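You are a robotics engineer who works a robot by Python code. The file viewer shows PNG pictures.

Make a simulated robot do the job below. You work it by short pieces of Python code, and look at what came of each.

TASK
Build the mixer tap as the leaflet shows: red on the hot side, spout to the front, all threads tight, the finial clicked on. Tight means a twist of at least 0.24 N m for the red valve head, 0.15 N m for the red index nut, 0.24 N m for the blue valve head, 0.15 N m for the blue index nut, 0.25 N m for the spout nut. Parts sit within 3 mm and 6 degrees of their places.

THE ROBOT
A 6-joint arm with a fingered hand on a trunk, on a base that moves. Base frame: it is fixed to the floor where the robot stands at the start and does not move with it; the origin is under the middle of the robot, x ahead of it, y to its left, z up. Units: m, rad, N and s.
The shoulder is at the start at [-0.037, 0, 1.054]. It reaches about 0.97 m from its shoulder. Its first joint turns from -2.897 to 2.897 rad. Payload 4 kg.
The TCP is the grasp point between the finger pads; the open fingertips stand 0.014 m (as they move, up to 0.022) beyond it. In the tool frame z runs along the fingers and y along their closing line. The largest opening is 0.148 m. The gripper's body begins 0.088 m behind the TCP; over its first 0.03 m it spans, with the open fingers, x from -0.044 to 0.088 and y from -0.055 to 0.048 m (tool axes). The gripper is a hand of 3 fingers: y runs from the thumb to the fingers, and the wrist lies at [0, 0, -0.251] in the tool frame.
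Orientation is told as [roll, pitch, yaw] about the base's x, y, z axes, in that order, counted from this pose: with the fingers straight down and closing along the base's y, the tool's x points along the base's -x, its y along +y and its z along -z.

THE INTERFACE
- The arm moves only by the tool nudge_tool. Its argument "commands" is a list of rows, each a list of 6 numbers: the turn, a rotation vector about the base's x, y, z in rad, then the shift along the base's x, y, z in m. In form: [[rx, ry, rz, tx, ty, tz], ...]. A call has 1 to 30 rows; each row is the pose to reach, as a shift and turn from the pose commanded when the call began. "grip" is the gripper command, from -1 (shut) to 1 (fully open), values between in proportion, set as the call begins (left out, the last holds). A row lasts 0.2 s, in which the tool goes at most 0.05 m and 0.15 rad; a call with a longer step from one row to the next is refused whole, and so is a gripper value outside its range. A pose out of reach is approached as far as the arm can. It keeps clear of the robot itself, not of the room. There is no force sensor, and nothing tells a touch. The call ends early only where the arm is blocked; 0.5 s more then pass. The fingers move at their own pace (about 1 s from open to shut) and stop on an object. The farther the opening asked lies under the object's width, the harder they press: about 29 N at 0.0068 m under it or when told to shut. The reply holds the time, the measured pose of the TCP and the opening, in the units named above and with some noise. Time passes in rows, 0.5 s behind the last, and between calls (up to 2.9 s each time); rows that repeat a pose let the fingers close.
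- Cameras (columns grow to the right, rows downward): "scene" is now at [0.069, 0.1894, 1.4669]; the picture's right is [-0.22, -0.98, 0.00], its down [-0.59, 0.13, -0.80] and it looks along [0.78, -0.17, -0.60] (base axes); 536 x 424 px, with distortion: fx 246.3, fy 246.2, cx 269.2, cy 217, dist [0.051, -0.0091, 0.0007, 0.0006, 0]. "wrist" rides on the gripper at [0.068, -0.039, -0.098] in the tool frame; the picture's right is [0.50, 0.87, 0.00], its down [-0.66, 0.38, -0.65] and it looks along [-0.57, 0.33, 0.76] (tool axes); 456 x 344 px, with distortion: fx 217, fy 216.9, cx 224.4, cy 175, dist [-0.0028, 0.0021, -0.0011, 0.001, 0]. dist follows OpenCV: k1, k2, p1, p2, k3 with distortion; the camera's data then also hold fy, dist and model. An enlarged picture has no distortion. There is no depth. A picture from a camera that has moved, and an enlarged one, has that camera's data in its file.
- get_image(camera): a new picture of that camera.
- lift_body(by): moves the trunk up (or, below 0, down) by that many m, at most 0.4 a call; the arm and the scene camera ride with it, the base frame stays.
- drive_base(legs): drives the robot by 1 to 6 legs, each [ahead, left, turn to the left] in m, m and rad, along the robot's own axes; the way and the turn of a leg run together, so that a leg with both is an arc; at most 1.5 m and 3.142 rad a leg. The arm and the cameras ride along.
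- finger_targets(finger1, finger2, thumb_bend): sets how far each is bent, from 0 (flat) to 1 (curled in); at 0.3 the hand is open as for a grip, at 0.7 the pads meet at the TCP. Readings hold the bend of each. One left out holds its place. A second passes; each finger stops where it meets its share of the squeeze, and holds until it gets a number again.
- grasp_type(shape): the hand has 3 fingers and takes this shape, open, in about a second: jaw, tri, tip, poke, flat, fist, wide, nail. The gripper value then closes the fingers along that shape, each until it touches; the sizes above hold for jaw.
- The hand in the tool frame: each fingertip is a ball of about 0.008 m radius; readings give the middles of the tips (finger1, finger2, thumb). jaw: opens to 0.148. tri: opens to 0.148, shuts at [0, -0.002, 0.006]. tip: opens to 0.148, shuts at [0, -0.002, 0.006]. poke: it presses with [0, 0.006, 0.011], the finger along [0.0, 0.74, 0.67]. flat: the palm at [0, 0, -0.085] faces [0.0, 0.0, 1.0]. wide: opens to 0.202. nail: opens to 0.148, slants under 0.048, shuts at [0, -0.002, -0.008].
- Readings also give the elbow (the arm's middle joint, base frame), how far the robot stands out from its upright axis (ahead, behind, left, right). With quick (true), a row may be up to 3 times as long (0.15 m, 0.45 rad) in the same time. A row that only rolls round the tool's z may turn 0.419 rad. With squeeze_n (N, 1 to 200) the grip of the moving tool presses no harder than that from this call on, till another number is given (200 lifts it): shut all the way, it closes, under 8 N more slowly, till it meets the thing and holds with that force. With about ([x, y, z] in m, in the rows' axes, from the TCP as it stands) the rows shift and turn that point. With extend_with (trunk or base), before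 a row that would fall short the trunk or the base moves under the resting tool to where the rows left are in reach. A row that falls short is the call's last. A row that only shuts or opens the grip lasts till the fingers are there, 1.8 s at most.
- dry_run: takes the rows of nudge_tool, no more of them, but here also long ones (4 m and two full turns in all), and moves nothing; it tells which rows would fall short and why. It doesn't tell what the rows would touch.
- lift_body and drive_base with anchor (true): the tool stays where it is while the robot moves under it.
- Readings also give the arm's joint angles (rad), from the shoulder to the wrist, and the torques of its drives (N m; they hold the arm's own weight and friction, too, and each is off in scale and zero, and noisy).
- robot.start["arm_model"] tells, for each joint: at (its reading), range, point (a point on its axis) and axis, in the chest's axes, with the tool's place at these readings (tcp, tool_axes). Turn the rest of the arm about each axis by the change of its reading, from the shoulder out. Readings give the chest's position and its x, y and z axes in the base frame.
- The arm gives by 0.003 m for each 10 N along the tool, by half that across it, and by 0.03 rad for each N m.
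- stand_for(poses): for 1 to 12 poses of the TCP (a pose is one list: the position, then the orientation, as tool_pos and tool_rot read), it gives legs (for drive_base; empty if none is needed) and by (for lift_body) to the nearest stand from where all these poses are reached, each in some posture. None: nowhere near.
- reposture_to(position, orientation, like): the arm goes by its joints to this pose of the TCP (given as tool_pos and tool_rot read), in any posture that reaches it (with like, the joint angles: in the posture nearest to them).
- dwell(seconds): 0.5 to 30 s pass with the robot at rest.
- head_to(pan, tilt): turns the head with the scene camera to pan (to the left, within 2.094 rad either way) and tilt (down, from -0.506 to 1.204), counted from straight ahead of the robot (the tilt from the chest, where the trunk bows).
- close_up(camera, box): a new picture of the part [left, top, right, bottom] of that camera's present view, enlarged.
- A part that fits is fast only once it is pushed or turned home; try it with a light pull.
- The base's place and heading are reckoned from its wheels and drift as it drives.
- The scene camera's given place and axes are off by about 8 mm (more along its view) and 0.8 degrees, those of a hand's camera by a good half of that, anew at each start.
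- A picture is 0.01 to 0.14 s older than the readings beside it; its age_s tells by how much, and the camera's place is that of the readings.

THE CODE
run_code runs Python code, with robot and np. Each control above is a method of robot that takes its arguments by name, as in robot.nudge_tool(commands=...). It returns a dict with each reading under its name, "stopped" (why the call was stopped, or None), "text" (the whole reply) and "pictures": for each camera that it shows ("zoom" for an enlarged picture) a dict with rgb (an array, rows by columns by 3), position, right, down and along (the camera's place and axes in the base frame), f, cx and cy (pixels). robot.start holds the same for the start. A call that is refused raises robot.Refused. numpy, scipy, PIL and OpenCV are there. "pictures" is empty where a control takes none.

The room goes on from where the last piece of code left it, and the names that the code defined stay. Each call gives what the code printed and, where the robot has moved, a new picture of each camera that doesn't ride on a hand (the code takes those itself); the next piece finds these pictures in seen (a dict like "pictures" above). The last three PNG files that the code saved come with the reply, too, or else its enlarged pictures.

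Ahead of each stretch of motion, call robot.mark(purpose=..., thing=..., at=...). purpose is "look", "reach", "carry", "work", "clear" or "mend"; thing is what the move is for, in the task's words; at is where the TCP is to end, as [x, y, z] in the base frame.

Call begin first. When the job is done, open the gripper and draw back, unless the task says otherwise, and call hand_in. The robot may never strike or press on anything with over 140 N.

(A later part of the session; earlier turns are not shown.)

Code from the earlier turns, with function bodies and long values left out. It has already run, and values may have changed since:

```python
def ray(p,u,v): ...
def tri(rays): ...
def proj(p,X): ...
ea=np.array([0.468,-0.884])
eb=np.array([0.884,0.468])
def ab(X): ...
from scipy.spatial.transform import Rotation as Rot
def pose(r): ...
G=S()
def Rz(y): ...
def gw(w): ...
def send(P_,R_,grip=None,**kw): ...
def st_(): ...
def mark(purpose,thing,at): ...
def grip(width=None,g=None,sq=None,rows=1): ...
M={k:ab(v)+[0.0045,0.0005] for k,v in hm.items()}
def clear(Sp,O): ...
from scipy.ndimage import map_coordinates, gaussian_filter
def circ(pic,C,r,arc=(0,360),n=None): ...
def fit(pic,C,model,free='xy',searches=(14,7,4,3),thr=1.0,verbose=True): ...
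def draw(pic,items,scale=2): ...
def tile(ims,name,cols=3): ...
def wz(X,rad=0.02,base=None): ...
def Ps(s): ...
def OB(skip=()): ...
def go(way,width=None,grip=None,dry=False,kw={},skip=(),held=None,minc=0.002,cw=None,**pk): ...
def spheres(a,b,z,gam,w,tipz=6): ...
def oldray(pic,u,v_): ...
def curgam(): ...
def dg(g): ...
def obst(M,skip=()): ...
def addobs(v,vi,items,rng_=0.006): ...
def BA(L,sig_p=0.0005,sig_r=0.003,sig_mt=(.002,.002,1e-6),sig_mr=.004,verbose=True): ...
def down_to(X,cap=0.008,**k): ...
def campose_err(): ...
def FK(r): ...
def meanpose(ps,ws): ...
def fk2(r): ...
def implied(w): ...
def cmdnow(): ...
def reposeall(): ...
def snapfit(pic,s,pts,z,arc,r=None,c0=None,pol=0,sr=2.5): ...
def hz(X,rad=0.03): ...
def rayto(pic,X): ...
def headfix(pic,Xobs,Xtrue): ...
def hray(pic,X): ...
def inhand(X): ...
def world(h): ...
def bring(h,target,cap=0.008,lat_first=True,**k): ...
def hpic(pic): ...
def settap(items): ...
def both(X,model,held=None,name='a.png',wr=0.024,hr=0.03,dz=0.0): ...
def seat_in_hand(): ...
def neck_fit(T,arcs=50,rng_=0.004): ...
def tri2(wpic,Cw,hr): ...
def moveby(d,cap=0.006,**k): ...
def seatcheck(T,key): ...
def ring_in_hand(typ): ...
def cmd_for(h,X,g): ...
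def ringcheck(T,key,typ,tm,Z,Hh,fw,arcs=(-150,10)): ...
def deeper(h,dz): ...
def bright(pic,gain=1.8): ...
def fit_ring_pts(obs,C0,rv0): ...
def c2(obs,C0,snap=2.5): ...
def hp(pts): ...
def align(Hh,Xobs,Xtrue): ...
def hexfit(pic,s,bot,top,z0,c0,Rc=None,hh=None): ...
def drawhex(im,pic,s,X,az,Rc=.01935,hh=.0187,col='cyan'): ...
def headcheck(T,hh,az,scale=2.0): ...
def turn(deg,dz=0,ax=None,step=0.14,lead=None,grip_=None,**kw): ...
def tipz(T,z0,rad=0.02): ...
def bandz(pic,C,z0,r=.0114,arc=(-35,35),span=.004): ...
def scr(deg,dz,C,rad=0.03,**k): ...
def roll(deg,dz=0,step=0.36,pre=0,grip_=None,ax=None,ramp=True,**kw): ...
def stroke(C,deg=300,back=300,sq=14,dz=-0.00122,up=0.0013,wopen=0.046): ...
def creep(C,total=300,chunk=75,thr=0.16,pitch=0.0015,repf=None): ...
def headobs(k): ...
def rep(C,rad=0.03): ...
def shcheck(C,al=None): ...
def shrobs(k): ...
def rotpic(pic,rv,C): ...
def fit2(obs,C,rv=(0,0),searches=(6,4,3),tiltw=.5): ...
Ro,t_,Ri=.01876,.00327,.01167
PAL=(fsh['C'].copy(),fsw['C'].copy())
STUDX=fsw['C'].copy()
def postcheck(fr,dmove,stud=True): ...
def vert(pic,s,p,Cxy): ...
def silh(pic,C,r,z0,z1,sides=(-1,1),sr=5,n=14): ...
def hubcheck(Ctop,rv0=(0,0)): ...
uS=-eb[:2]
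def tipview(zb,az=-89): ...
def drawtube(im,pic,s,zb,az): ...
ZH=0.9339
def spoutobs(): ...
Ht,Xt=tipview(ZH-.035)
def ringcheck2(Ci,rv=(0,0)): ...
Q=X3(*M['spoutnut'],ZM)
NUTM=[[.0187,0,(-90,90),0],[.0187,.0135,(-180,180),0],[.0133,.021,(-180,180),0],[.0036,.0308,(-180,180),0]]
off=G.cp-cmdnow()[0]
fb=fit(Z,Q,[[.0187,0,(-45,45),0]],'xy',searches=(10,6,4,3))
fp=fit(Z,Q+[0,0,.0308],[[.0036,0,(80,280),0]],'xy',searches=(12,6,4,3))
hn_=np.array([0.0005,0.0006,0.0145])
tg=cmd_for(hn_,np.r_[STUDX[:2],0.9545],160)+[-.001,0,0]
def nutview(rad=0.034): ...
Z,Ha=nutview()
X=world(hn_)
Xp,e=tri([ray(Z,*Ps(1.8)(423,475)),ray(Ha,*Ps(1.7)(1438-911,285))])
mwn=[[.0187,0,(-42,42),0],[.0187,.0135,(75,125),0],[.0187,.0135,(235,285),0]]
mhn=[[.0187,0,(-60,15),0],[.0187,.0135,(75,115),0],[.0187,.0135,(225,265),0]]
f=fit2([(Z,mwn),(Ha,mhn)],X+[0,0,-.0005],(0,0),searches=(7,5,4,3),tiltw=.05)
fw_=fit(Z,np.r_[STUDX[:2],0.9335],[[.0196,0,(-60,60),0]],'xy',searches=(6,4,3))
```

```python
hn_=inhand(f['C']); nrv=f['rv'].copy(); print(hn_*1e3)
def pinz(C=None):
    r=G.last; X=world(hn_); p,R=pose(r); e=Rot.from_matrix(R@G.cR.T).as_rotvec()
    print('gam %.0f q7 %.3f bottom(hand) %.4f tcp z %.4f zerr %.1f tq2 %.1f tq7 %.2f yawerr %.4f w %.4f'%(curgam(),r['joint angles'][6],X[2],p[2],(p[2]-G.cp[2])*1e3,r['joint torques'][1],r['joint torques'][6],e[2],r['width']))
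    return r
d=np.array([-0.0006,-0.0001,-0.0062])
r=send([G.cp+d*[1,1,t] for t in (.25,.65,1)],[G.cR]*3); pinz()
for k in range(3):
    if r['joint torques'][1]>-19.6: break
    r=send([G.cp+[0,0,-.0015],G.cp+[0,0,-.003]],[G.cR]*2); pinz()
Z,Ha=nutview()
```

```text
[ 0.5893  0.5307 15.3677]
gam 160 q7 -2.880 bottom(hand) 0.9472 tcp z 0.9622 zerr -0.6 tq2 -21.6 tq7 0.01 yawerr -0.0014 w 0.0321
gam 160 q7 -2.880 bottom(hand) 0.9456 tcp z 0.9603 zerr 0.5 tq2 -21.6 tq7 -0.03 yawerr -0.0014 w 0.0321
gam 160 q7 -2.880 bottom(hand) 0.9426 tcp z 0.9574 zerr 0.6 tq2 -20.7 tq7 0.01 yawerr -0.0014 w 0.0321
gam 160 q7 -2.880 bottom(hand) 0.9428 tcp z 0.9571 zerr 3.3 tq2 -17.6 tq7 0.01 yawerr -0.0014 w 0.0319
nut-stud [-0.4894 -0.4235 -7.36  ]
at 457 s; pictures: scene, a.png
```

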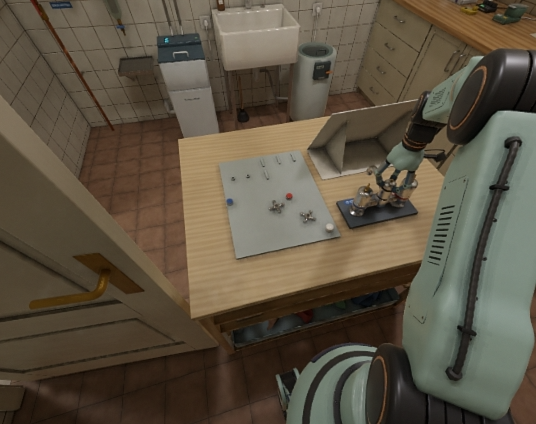

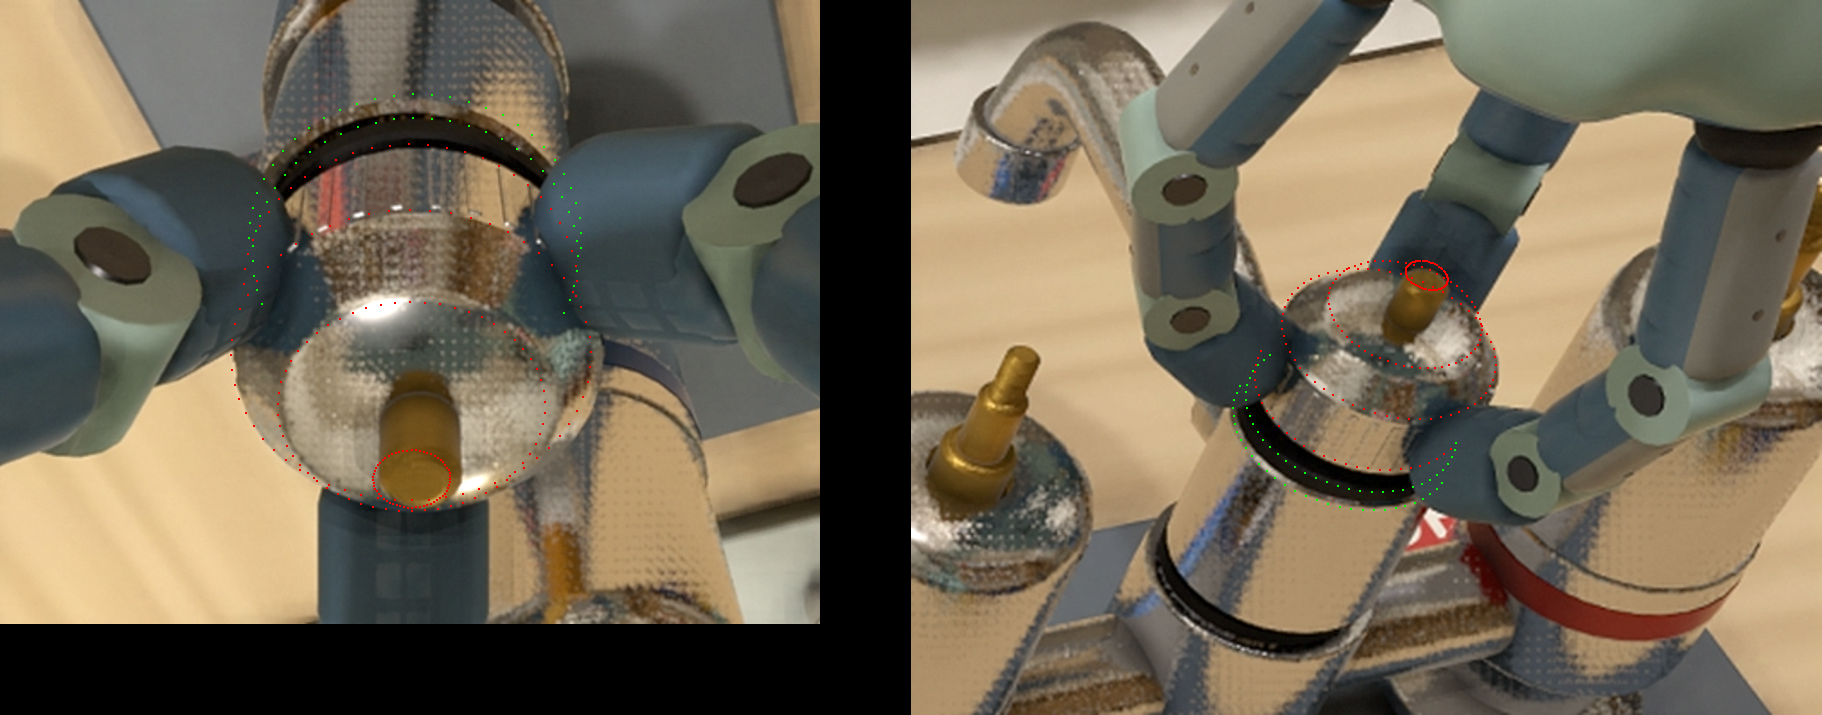

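```python
def pintop(z0):
    Ha=align(hpic(hz(np.r_[STUDX[:2],z0-.015],0.022)),*PAL); rgb=np.asarray(Ha['rgb']).astype(float)
    zs=z0+np.arange(-.006,.006,.0001); prof=[]
    for z in zs:
        uv=proj(Ha,circ(Ha,np.r_[STUDX[:2],z],.003,(150,210),n=9)[0]); c=np.array([map_coordinates(rgb[...,k],[uv[:,1],uv[:,0]],order=1) for k in range(3)]).mean(1); prof.append(c)
    prof=np.array(prof); s=gaussian_filter(prof[:,2]/(prof[:,0]+prof[:,2]+1),2); g=np.gradient(s); i=g.argmax(); w=np.clip(g[max(0,i-6):i+7],0,None)**2
    return float((zs[max(0,i-6):i+7]*w).sum()/w.sum()),Ha
def repn(C=None):
    r=pinz(); z,Ha=pintop(0.971); print('   pin top %.4f -> bottom %.4f'%(z,z-.0305)); return Ha
repn()
AX=G.cp+G.cR@np.r_[hn_[:2]*0.7,0]
mark('work','spout nut',G.cp+[0,0,-.001])
r=roll(-328,dz=-0.0005,ax=AX,step=0.2); Ha_=repn()
Z,Ha=nutview()
```

```text
gam 160 q7 -2.880 bottom(hand) 0.9428 tcp z 0.9571 zerr 3.3 tq2 -17.6 tq7 0.01 yawerr -0.0014 w 0.0319
   pin top 0.9732 -> bottom 0.9427
gam -168 q7 2.841 bottom(hand) 0.9409 tcp z 0.9561 zerr 2.8 tq2 -17.5 tq7 0.05 yawerr 0.0031 w 0.0317
   pin top 0.9713 -> bottom 0.9408
nut-stud [-0.3133 -0.6851 -9.2949]
at 464 s; pictures: scene, a.png
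```

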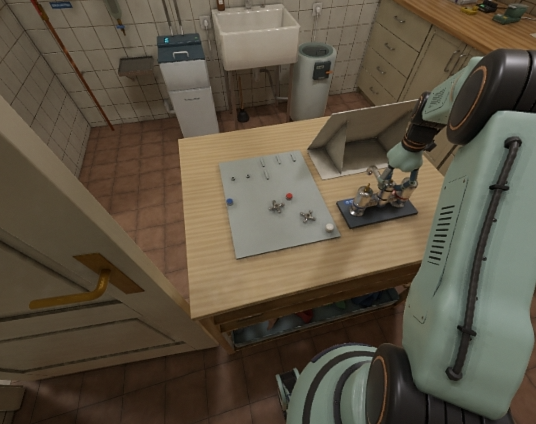

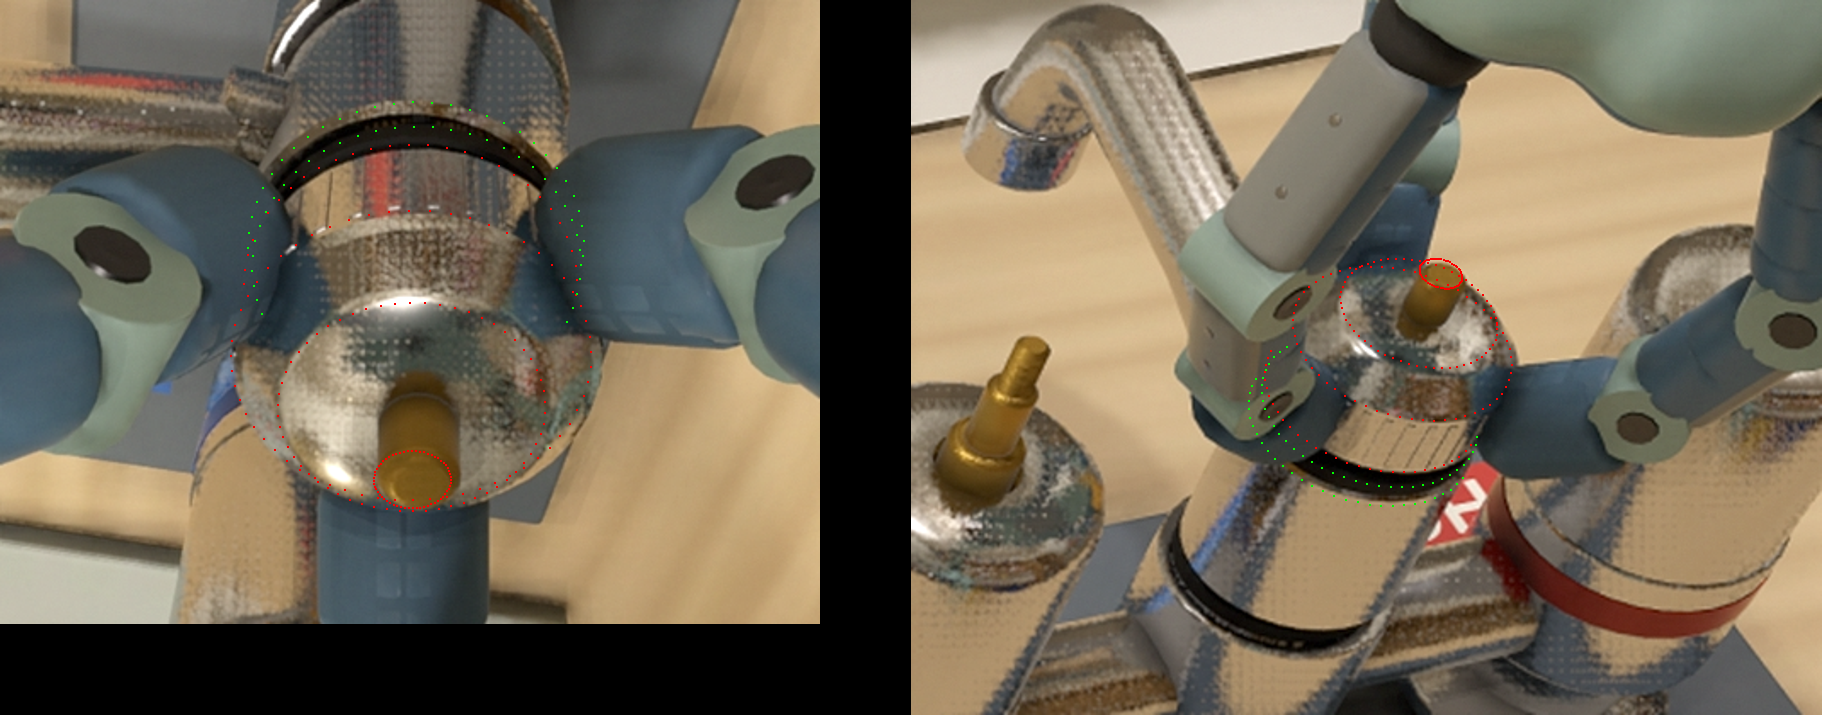

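```python
r=send([G.cp+[0,0,.0022]],[G.cR],gw(0.047)); pinz()
r=roll(326,dz=0,ax=AX); Ha_=repn()
r=grip(g=-1,sq=16); pinz()
r=roll(-326,dz=-0.0013,ax=AX,step=0.25); Hb_=repn()
Z,Ha=nutview()
```

```text
gam -168 q7 2.840 bottom(hand) 0.9404 tcp z 0.9558 zerr 0.3 tq2 -20.4 tq7 0.02 yawerr 0.0031 w 0.0392
gam 158 q7 -2.852 bottom(hand) 0.9408 tcp z 0.9559 zerr 0.4 tq2 -20.6 tq7 0.02 yawerr 0.0025 w 0.0481
   pin top 0.9719 -> bottom 0.9414
gam 158 q7 -2.848 bottom(hand) 0.9405 tcp z 0.9554 zerr -0.1 tq2 -21.9 tq7 -0.07 yawerr 0.0015 w 0.0340
gam -168 q7 2.845 bottom(hand) 0.9387 tcp z 0.9533 zerr -0.9 tq2 -21.3 tq7 -0.02 yawerr -0.0049 w 0.0333
   pin top 0.9699 -> bottom 0.9394
nut-stud [  0.0473  -0.8648 -11.4776]
at 475 s; pictures: scene, a.png
```

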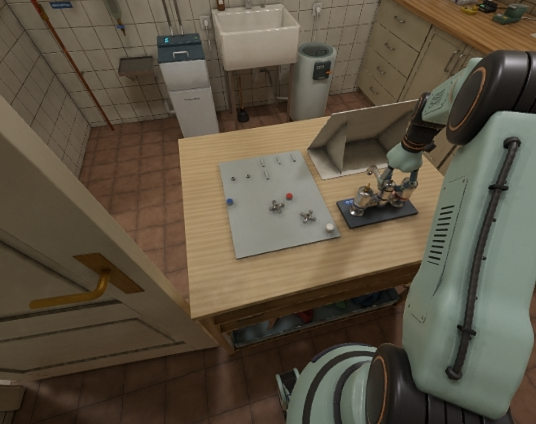

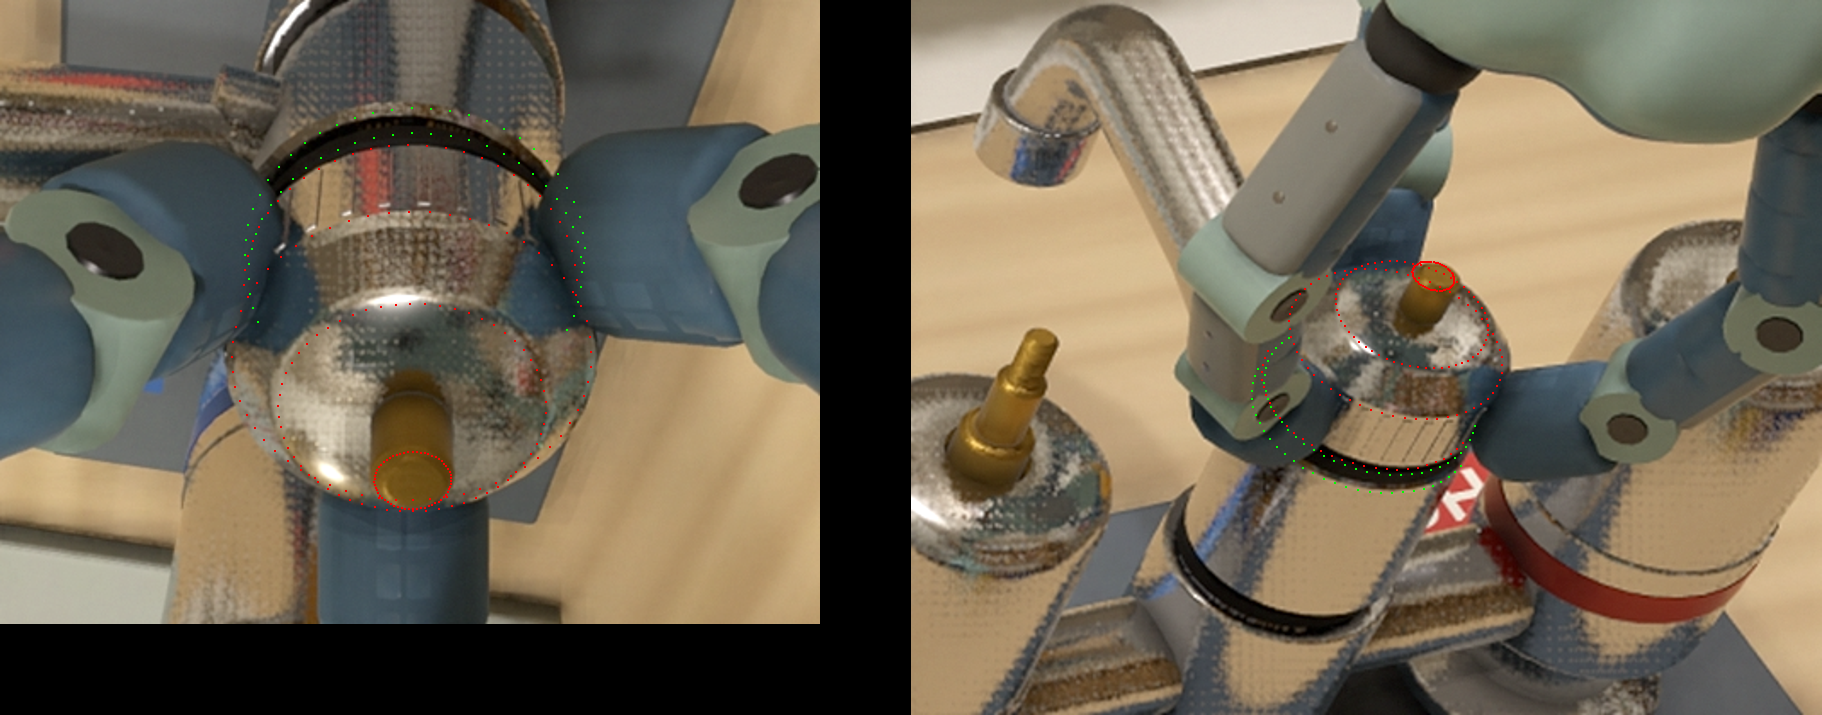

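```python
def spoutaz(show=False,Ht=None,az0=-89):
    u=np.cos(np.radians(az0))*ea[:2]+np.sin(np.radians(az0))*eb[:2]; Xt=np.r_[STUDX[:2]+.1116*u,0.897]
    if Ht is None: Ht=align(hpic(hz(Xt+[0,0,.012],0.03)),*PAL)
    o,lt=silh(Ht,Xt,.011,.8985,.905,sides=(-1,),sr=22,n=10)
    n=np.array([-u[1],u[0],0]); az=az0+np.degrees(o[0]/(lt@n)/.1116)
    if show: return az,draw(bright(Ht,1.3),[(Xt+n*o[0]/(lt@n),[[.011,0,(-90,90),0],[.011,.011,(-90,90),0]])],1.25)
    return az
a0,i0=spoutaz(True,Ht); a1,i1=spoutaz(True); print(a0,a1); tile([i0,i1],'a.png')
```

```text
-90.72395733472958 -91.65508283491955
at 475 s; pictures: a.png
```

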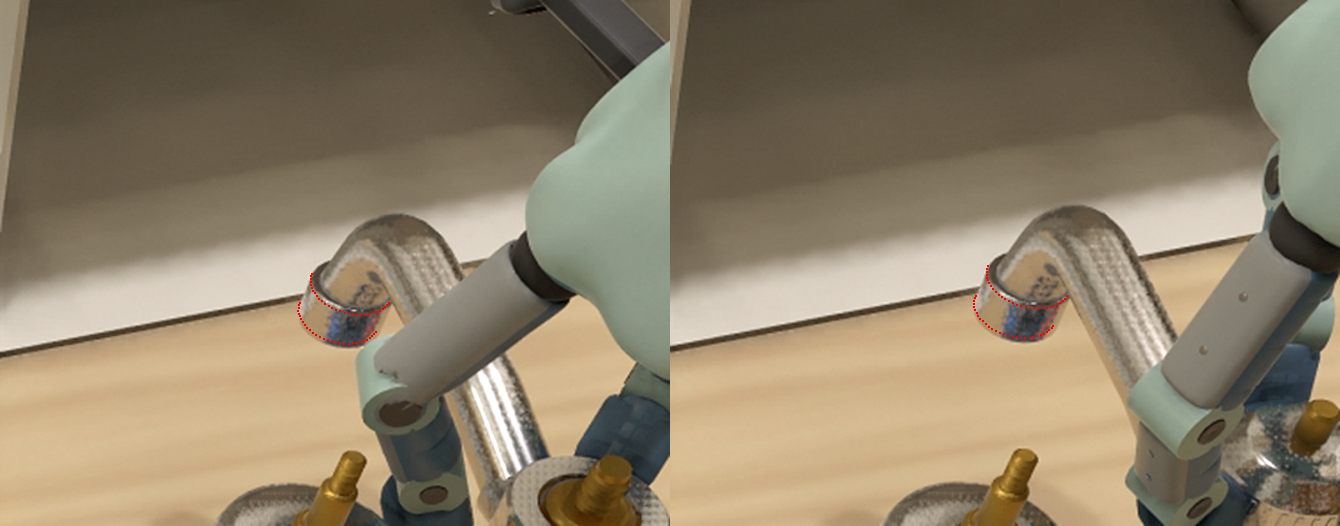

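```python
def creepn(total,chunk,thr=0.45,pitch=0.0015):
    done=0; a_ref=spoutaz()
    while done<total-1:
        c=min(chunk,total-done); r=roll(-c,dz=-pitch*c/360,ax=AX,step=0.22,ramp=False); done+=c
        repn(); a=spoutaz(); print('   spout',round(a,2))
        if r['joint torques'][6]>thr or r.get('stopped'): print('twist rises after',done); break
        if abs(a-a_ref)>1.5: print('spout moved or hidden after',done); break
r=grip(width=0.047); r=roll(326,dz=0.0008,ax=AX); repn(); print(spoutaz())
r=grip(g=-1,sq=16); pinz()
creepn(120,60,thr=.16)
a1,i1=spoutaz(True); i1.save('b.png')
Z,Ha=nutview()
```

```text
gam 158 q7 -2.848 bottom(hand) 0.9400 tcp z 0.9549 zerr -0.1 tq2 -20.4 tq7 -0.03 yawerr 0.0025 w 0.0487
   pin top 0.9706 -> bottom 0.9401
-91.6920782747018
gam 158 q7 -2.845 bottom(hand) 0.9394 tcp z 0.9545 zerr -0.5 tq2 -21.2 tq7 0.04 yawerr -0.0035 w 0.0321
gam 98 q7 -1.805 bottom(hand) 0.9397 tcp z 0.9552 zerr 0.4 tq2 -24.1 tq7 -0.03 yawerr 0.0017 w 0.0333
   pin top 0.9706 -> bottom 0.9401
   spout -91.75
gam 38 q7 -0.756 bottom(hand) 0.9401 tcp z 0.9554 zerr 0.9 tq2 -25.0 tq7 -0.03 yawerr -0.0002 w 0.0329
   pin top 0.9700 -> bottom 0.9395
   spout -92.23
nut-stud [ -0.3307  -1.009  -10.1399]
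at 485 s; pictures: scene, b.png, a.png
```

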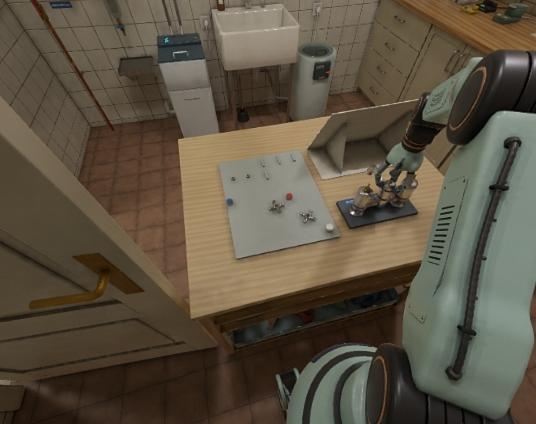

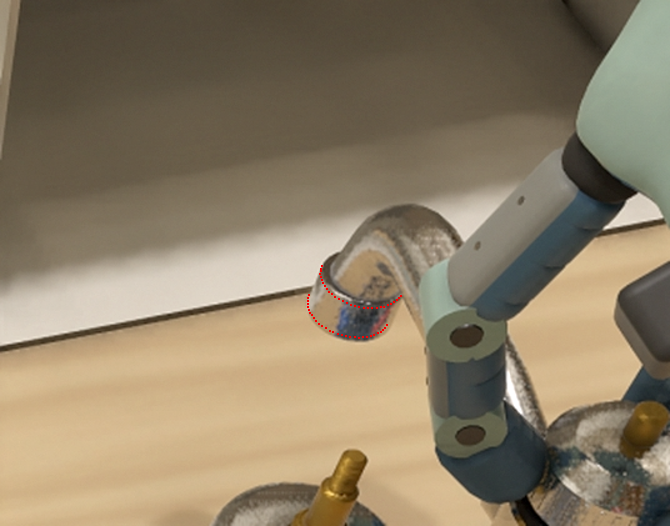

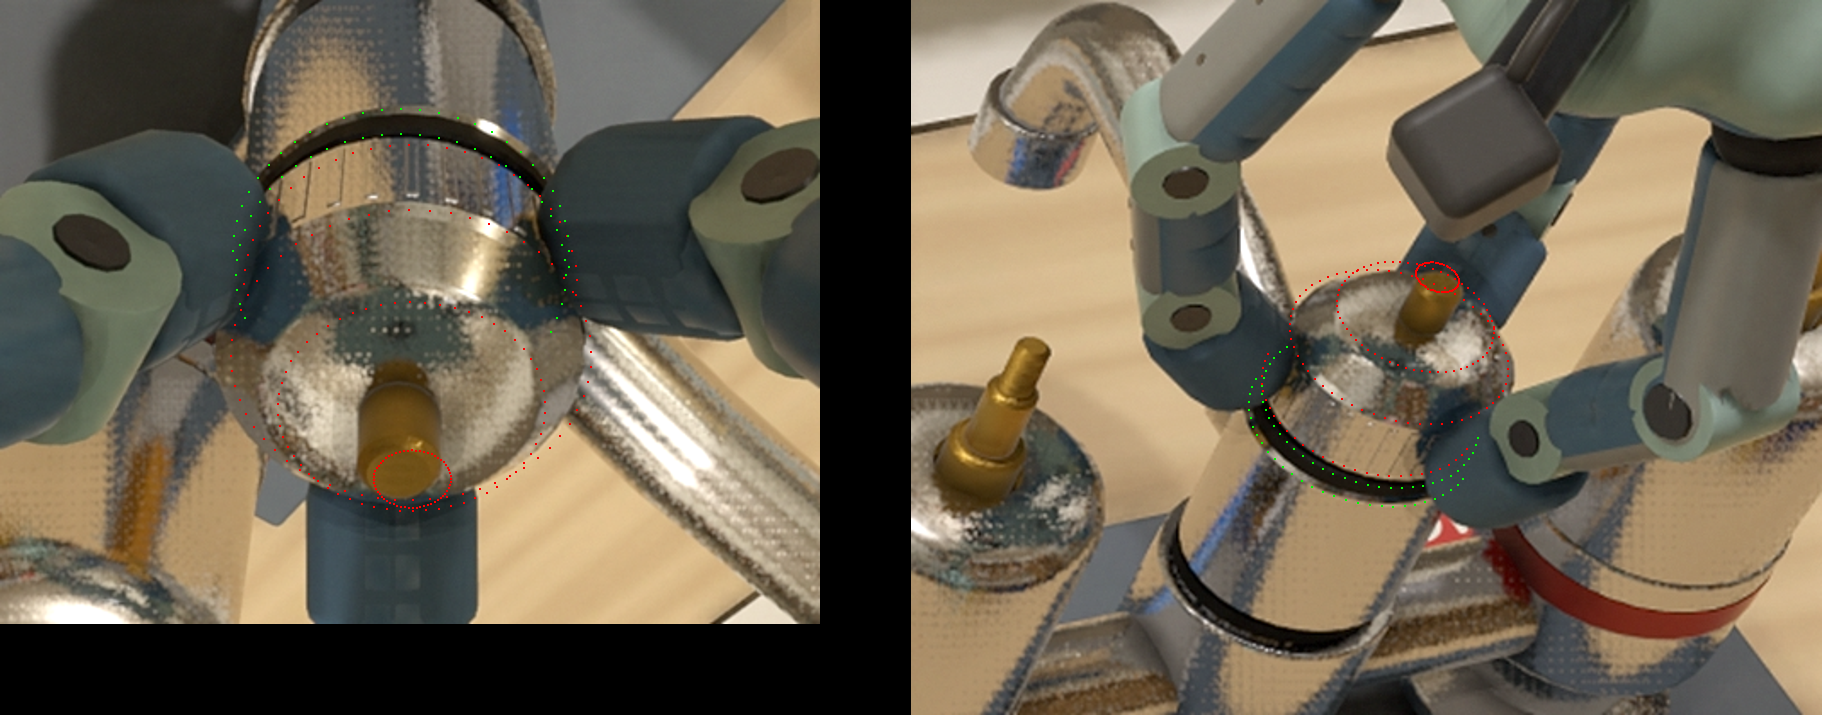

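```python
creepn(120,60,thr=.16)
a1,i1=spoutaz(True)
Zs=wz(np.r_[STUDX[:2]+uS*.055,ZH-.005],0.045)
tile([drawtube(draw(bright(Zs,1.3),[],1.5),Zs,1.5,ZH-.035,-89),i1],'b.png')
Z,Ha=nutview()
```

```text
gam -22 q7 0.295 bottom(hand) 0.9397 tcp z 0.9548 zerr 0.5 tq2 -24.7 tq7 0.00 yawerr -0.0060 w 0.0322
   pin top 0.9739 -> bottom 0.9434
   spout -92.41
gam -82 q7 1.339 bottom(hand) 0.9390 tcp z 0.9538 zerr -0.2 tq2 -24.5 tq7 0.00 yawerr -0.0039 w 0.0328
   pin top 0.9693 -> bottom 0.9388
   spout -92.53
nut-stud [ -0.335    0.8904 -11.1602]
at 488 s; pictures: scene, b.png, a.png
```

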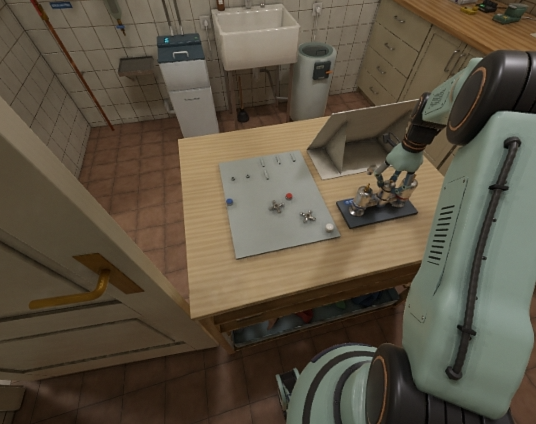

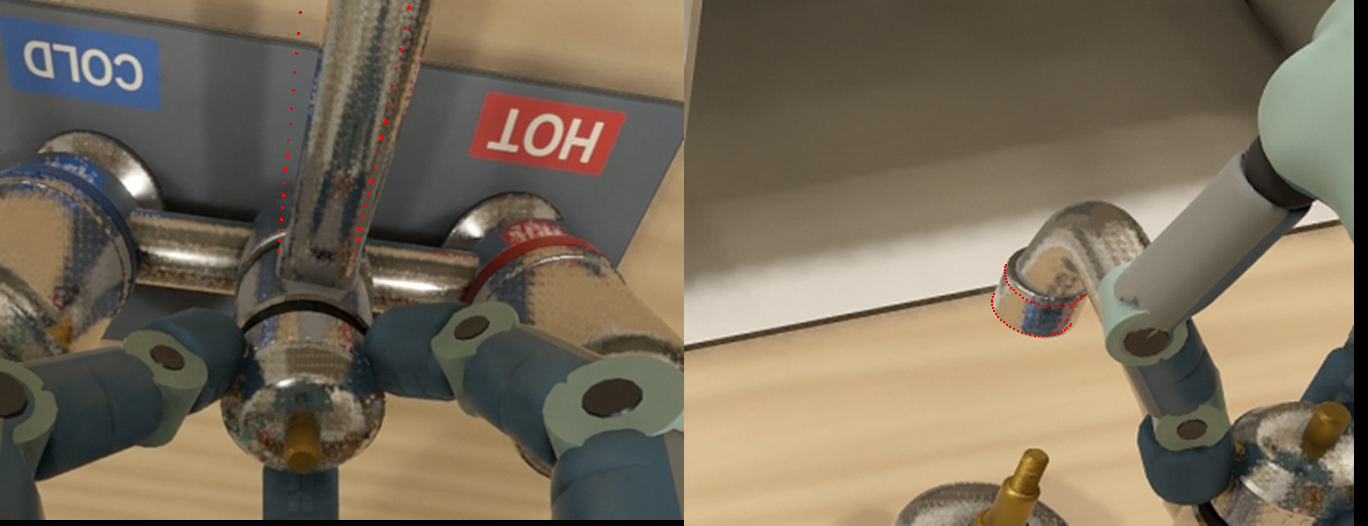

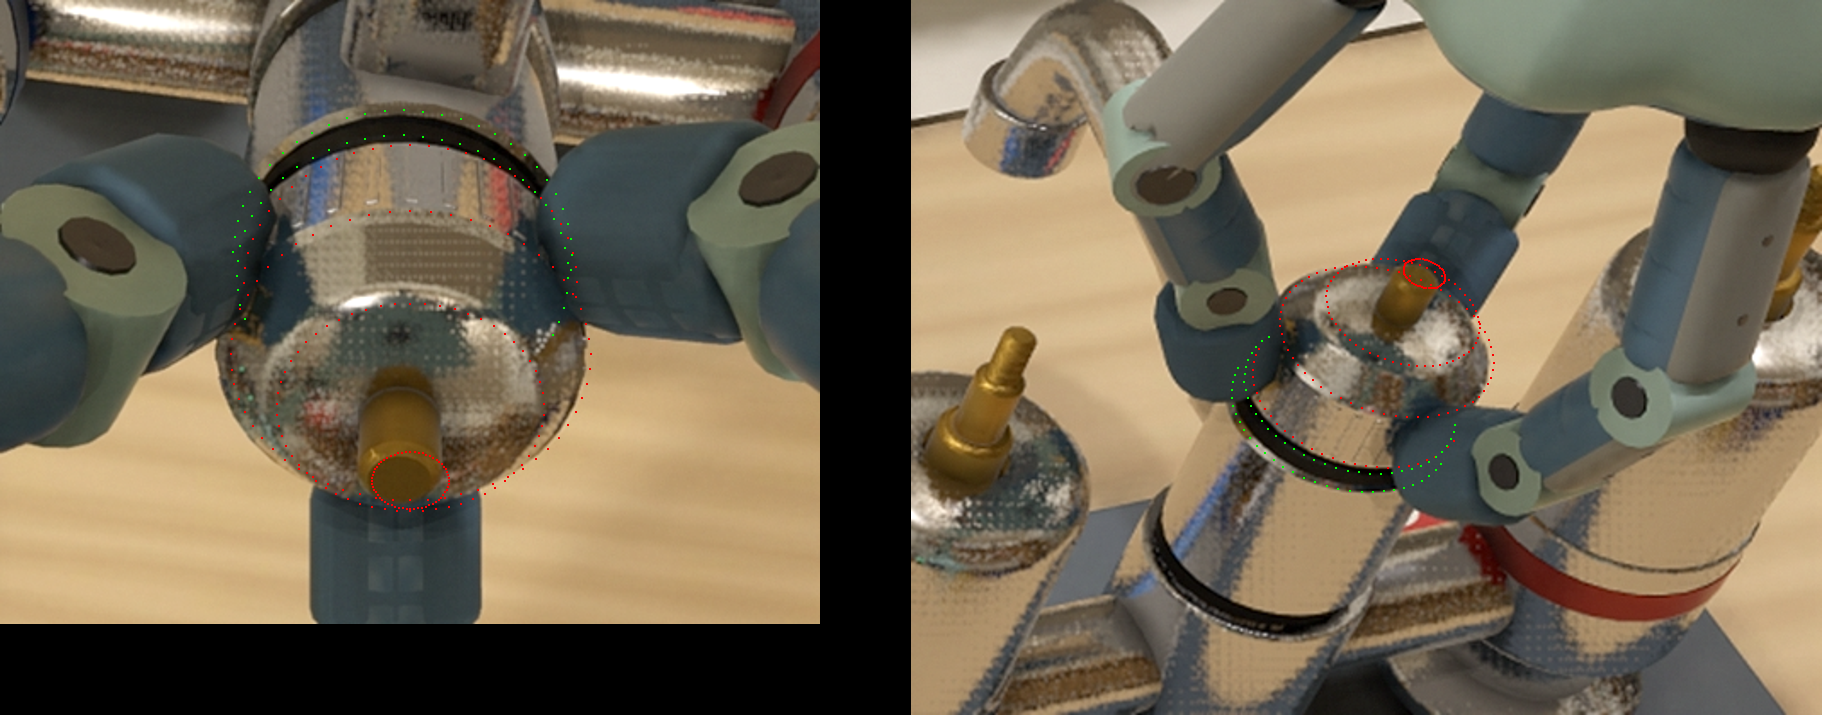

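```python
creepn(86,43,thr=.16)
a1,i1=spoutaz(True); i1.save('b.png')
Z,Ha=nutview()
```

```text
gam -125 q7 2.093 bottom(hand) 0.9386 tcp z 0.9535 zerr -0.3 tq2 -23.8 tq7 0.08 yawerr -0.0044 w 0.0328
   pin top 0.9687 -> bottom 0.9382
   spout -92.83
gam -168 q7 2.847 bottom(hand) 0.9386 tcp z 0.9534 zerr -0.2 tq2 -24.7 tq7 0.07 yawerr -0.0079 w 0.0328
   pin top 0.9686 -> bottom 0.9381
   spout -93.07
nut-stud [  1.2107  -0.7951 -11.5953]
at 491 s; pictures: scene, b.png, a.png
```

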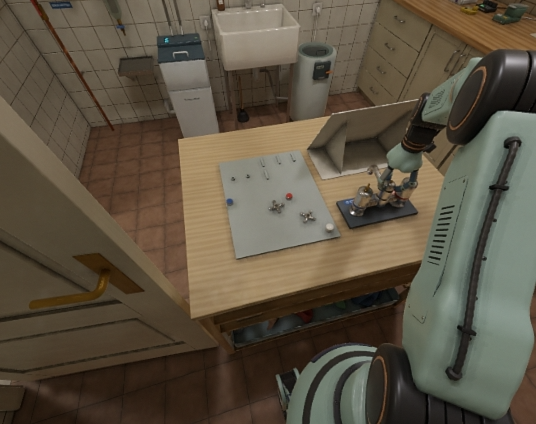

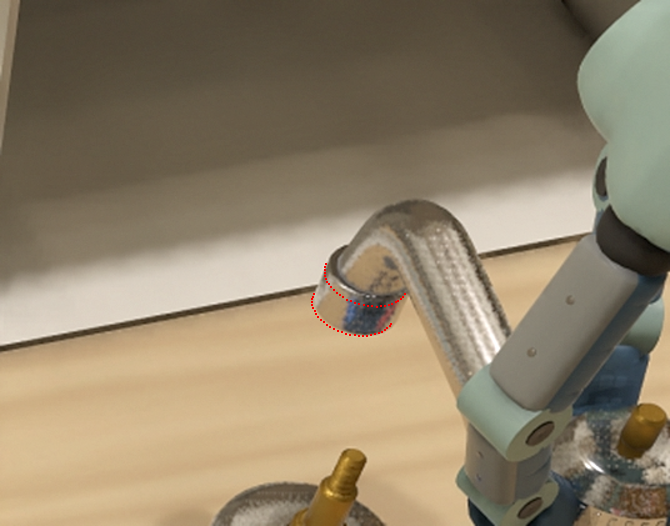

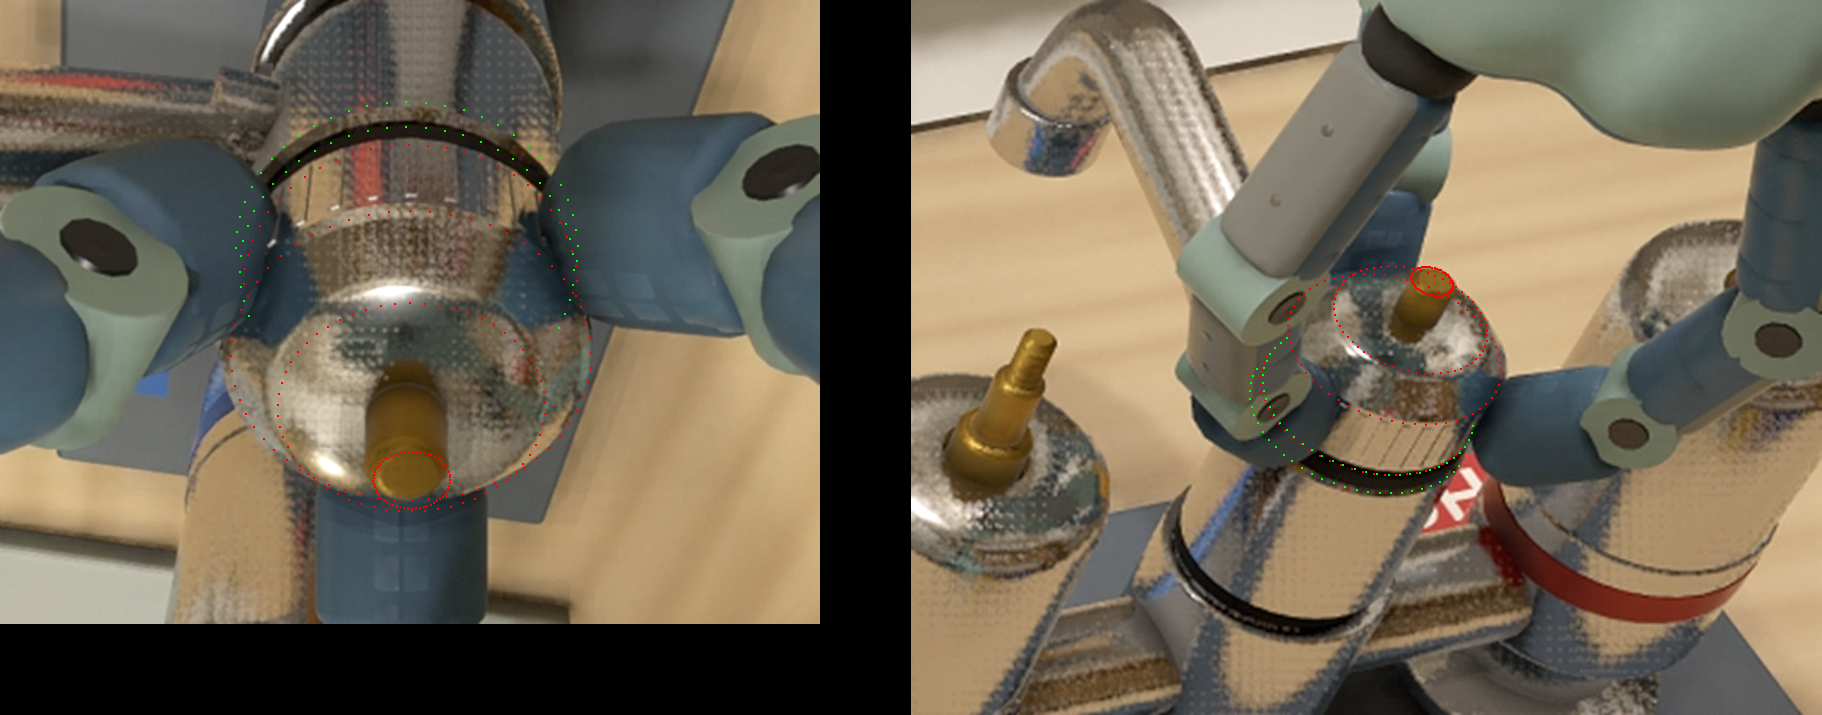

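```python
mark('mend','spout',np.r_[G.cp[:2],0.933])
r=grip(width=0.05)
r=roll(-93-curgam(),ax=AX)
O_=[o for o in OB() if o[0] in('tapred','tapblue')]
print([round(clear(spheres(*ab(STUDX),0.9325,g,.05,6),O_)[0]*1e3,1) for g in(-93,-88)])
ZNUT=G.cp[2]; dd=np.r_[(STUDX-cmdnow()[0])[:2]*0.7,0.9328-G.cp[2]]; print(dd*1e3)
r=send([G.cp+dd*t for t in (.25,.6,.88,1)],[G.cR]*4); st_()
r=grip(g=-1,sq=14); st_(); print(spoutaz())
Zs=wz(np.r_[STUDX[:2]+uS*.055,ZH-.005],0.045); a1,i1=spoutaz(True)
tile([drawtube(draw(bright(Zs,1.3),[],1.5),Zs,1.5,ZH-.035,-89),i1],'b.png')
```

```text
[np.float64(7.7), np.float64(10.0)]
[ -0.7474   1.0542 -20.8417]
t 495.2 ab [0.3493 0.6068] z 0.9313 err mm [ 0.3478  0.452  -1.5   ] rot err [ 0.0019 -0.0021 -0.0019] w 0.0517 bend [0.56, 0.56, 0.56] q [0.578, 0.798, 0.0, 1.381, 0.059, 0.894, 1.536] tq [1.78, -20.67, 0.19, -6.3, 0.08, -0.04, -0.1]
t 496.3 ab [0.3492 0.607 ] z 0.9314 err mm [ 0.4478  0.552  -1.4   ] rot err [ 0.0019 -0.0021 -0.0019] w 0.0352 bend [0.61, 0.6, 0.6] q [0.578, 0.796, 0.0, 1.381, 0.059, 0.892, 1.536] tq [0.96, -20.89, 0.34, -6.14, 0.05, -0.09, 0.04]
-93.03425680756874
at 496 s; pictures: scene, b.png
```

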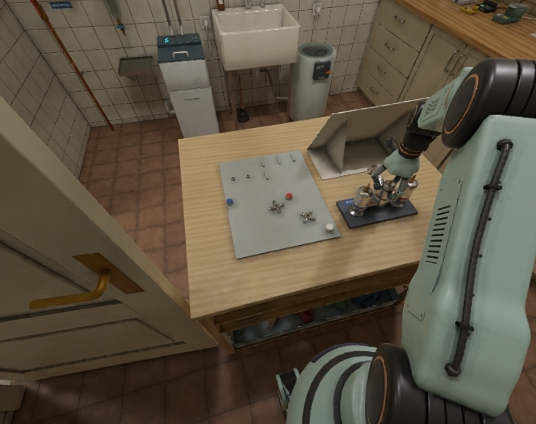

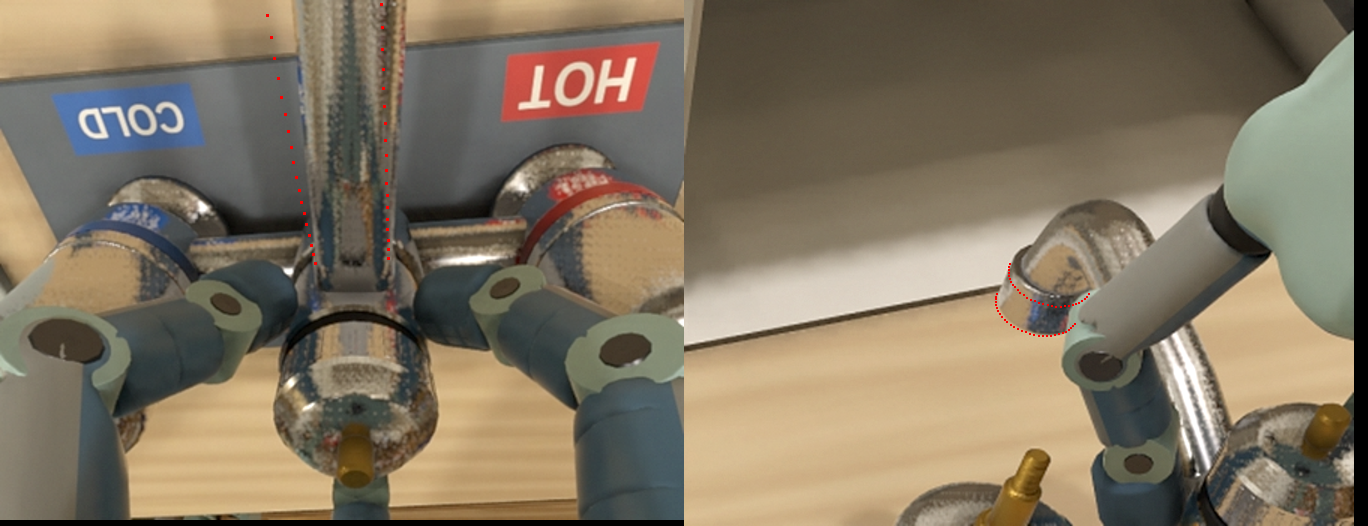

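```python
r=roll(5.0,step=0.05,ramp=False); st_()
Zs=wz(np.r_[STUDX[:2]+uS*.055,ZH-.005],0.045); a1,i1=spoutaz(True); print(a1)
tile([drawtube(draw(bright(Zs,1.3),[],1.5),Zs,1.5,ZH-.035,-89),i1],'b.png')
```

```text
t 497.6 ab [0.3502 0.6065] z 0.9327 err mm [ 0.5478 -0.548  -0.1   ] rot err [ 0.001  -0.002  -0.0051] w 0.0341 bend [0.62, 0.61, 0.61] q [0.576, 0.798, 0.0, 1.381, 0.059, 0.895, 1.452] tq [0.44, -23.33, 0.21, -7.25, 0.16, 0.13, 0.02]
-89.11803665519845
at 498 s; pictures: scene, b.png
```

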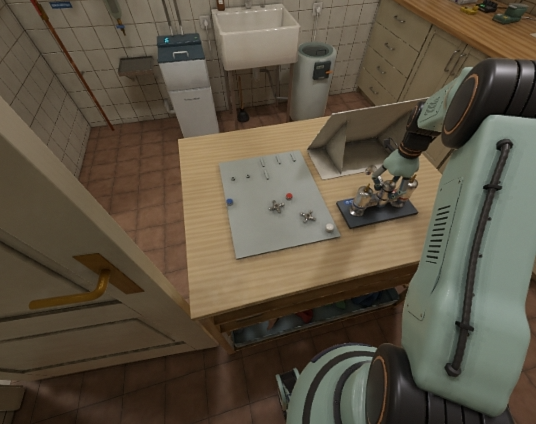

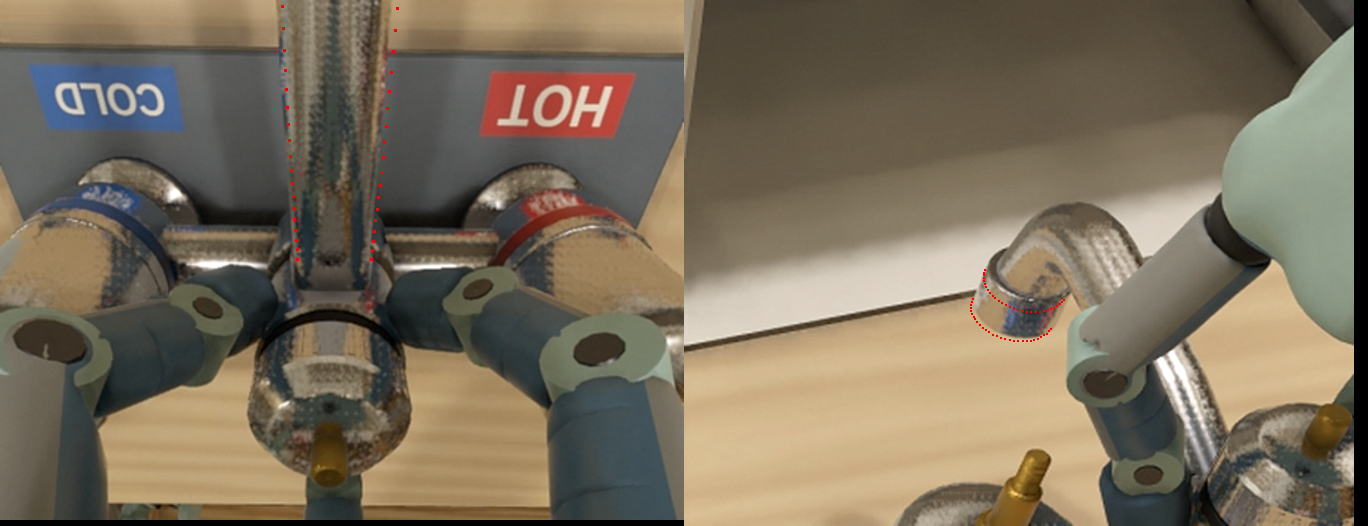

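```python
mark('work','spout nut',np.r_[G.cp[:2],0.954])
r=grip(width=0.05)
up=0.9542-G.cp[2]; P_=[G.cp+[0,0,up*t] for t in (.3,.7,1)]; R_=[G.cR]*3
a=np.radians(100-curgam()); n=10
for t in np.cumsum([.5]+[1]*(n-2)+[.5])/(n-1): P_.append(P_[2]); R_.append(Rz(a*t)@G.cR)
r=send(P_,R_); AX=G.cp+np.r_[(STUDX-cmdnow()[0])[:2]*0.5,0]; pinz(); print(spoutaz(),(STUDX-cmdnow()[0])*1e3)
r=grip(g=-1,sq=18); pinz()
creepn(90,90,thr=.45)
if G.last['joint torques'][6]<0.45: creepn(160,20,thr=.45)
a1,i1=spoutaz(True); i1.save('b.png')
Z,Ha=nutview()
```

```text
gam 100 q7 -1.840 bottom(hand) 0.9396 tcp z 0.9545 zerr 0.3 tq2 -20.8 tq7 0.01 yawerr -0.0012 w 0.0490
-89.63962322480108 [ 0.1809  0.6238 -4.7773]
gam 100 q7 -1.840 bottom(hand) 0.9394 tcp z 0.9544 zerr 0.2 tq2 -24.0 tq7 -0.08 yawerr -0.0012 w 0.0318
gam 10 q7 -0.265 bottom(hand) 0.9390 tcp z 0.9544 zerr 0.6 tq2 -24.1 tq7 0.00 yawerr 0.0004 w 0.0320
   pin top 0.9683 -> bottom 0.9378
   spout -93.03
spout moved or hidden after 90
gam -10 q7 0.080 bottom(hand) 0.9387 tcp z 0.9544 zerr 0.7 tq2 -24.7 tq7 0.07 yawerr 0.0055 w 0.0323
   pin top 0.9671 -> bottom 0.9366
   spout -91.08
spout moved or hidden after 20
nut-stud [ -1.5787  -0.0401 -11.4607]
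at 507 s; pictures: scene, b.png, a.png
```

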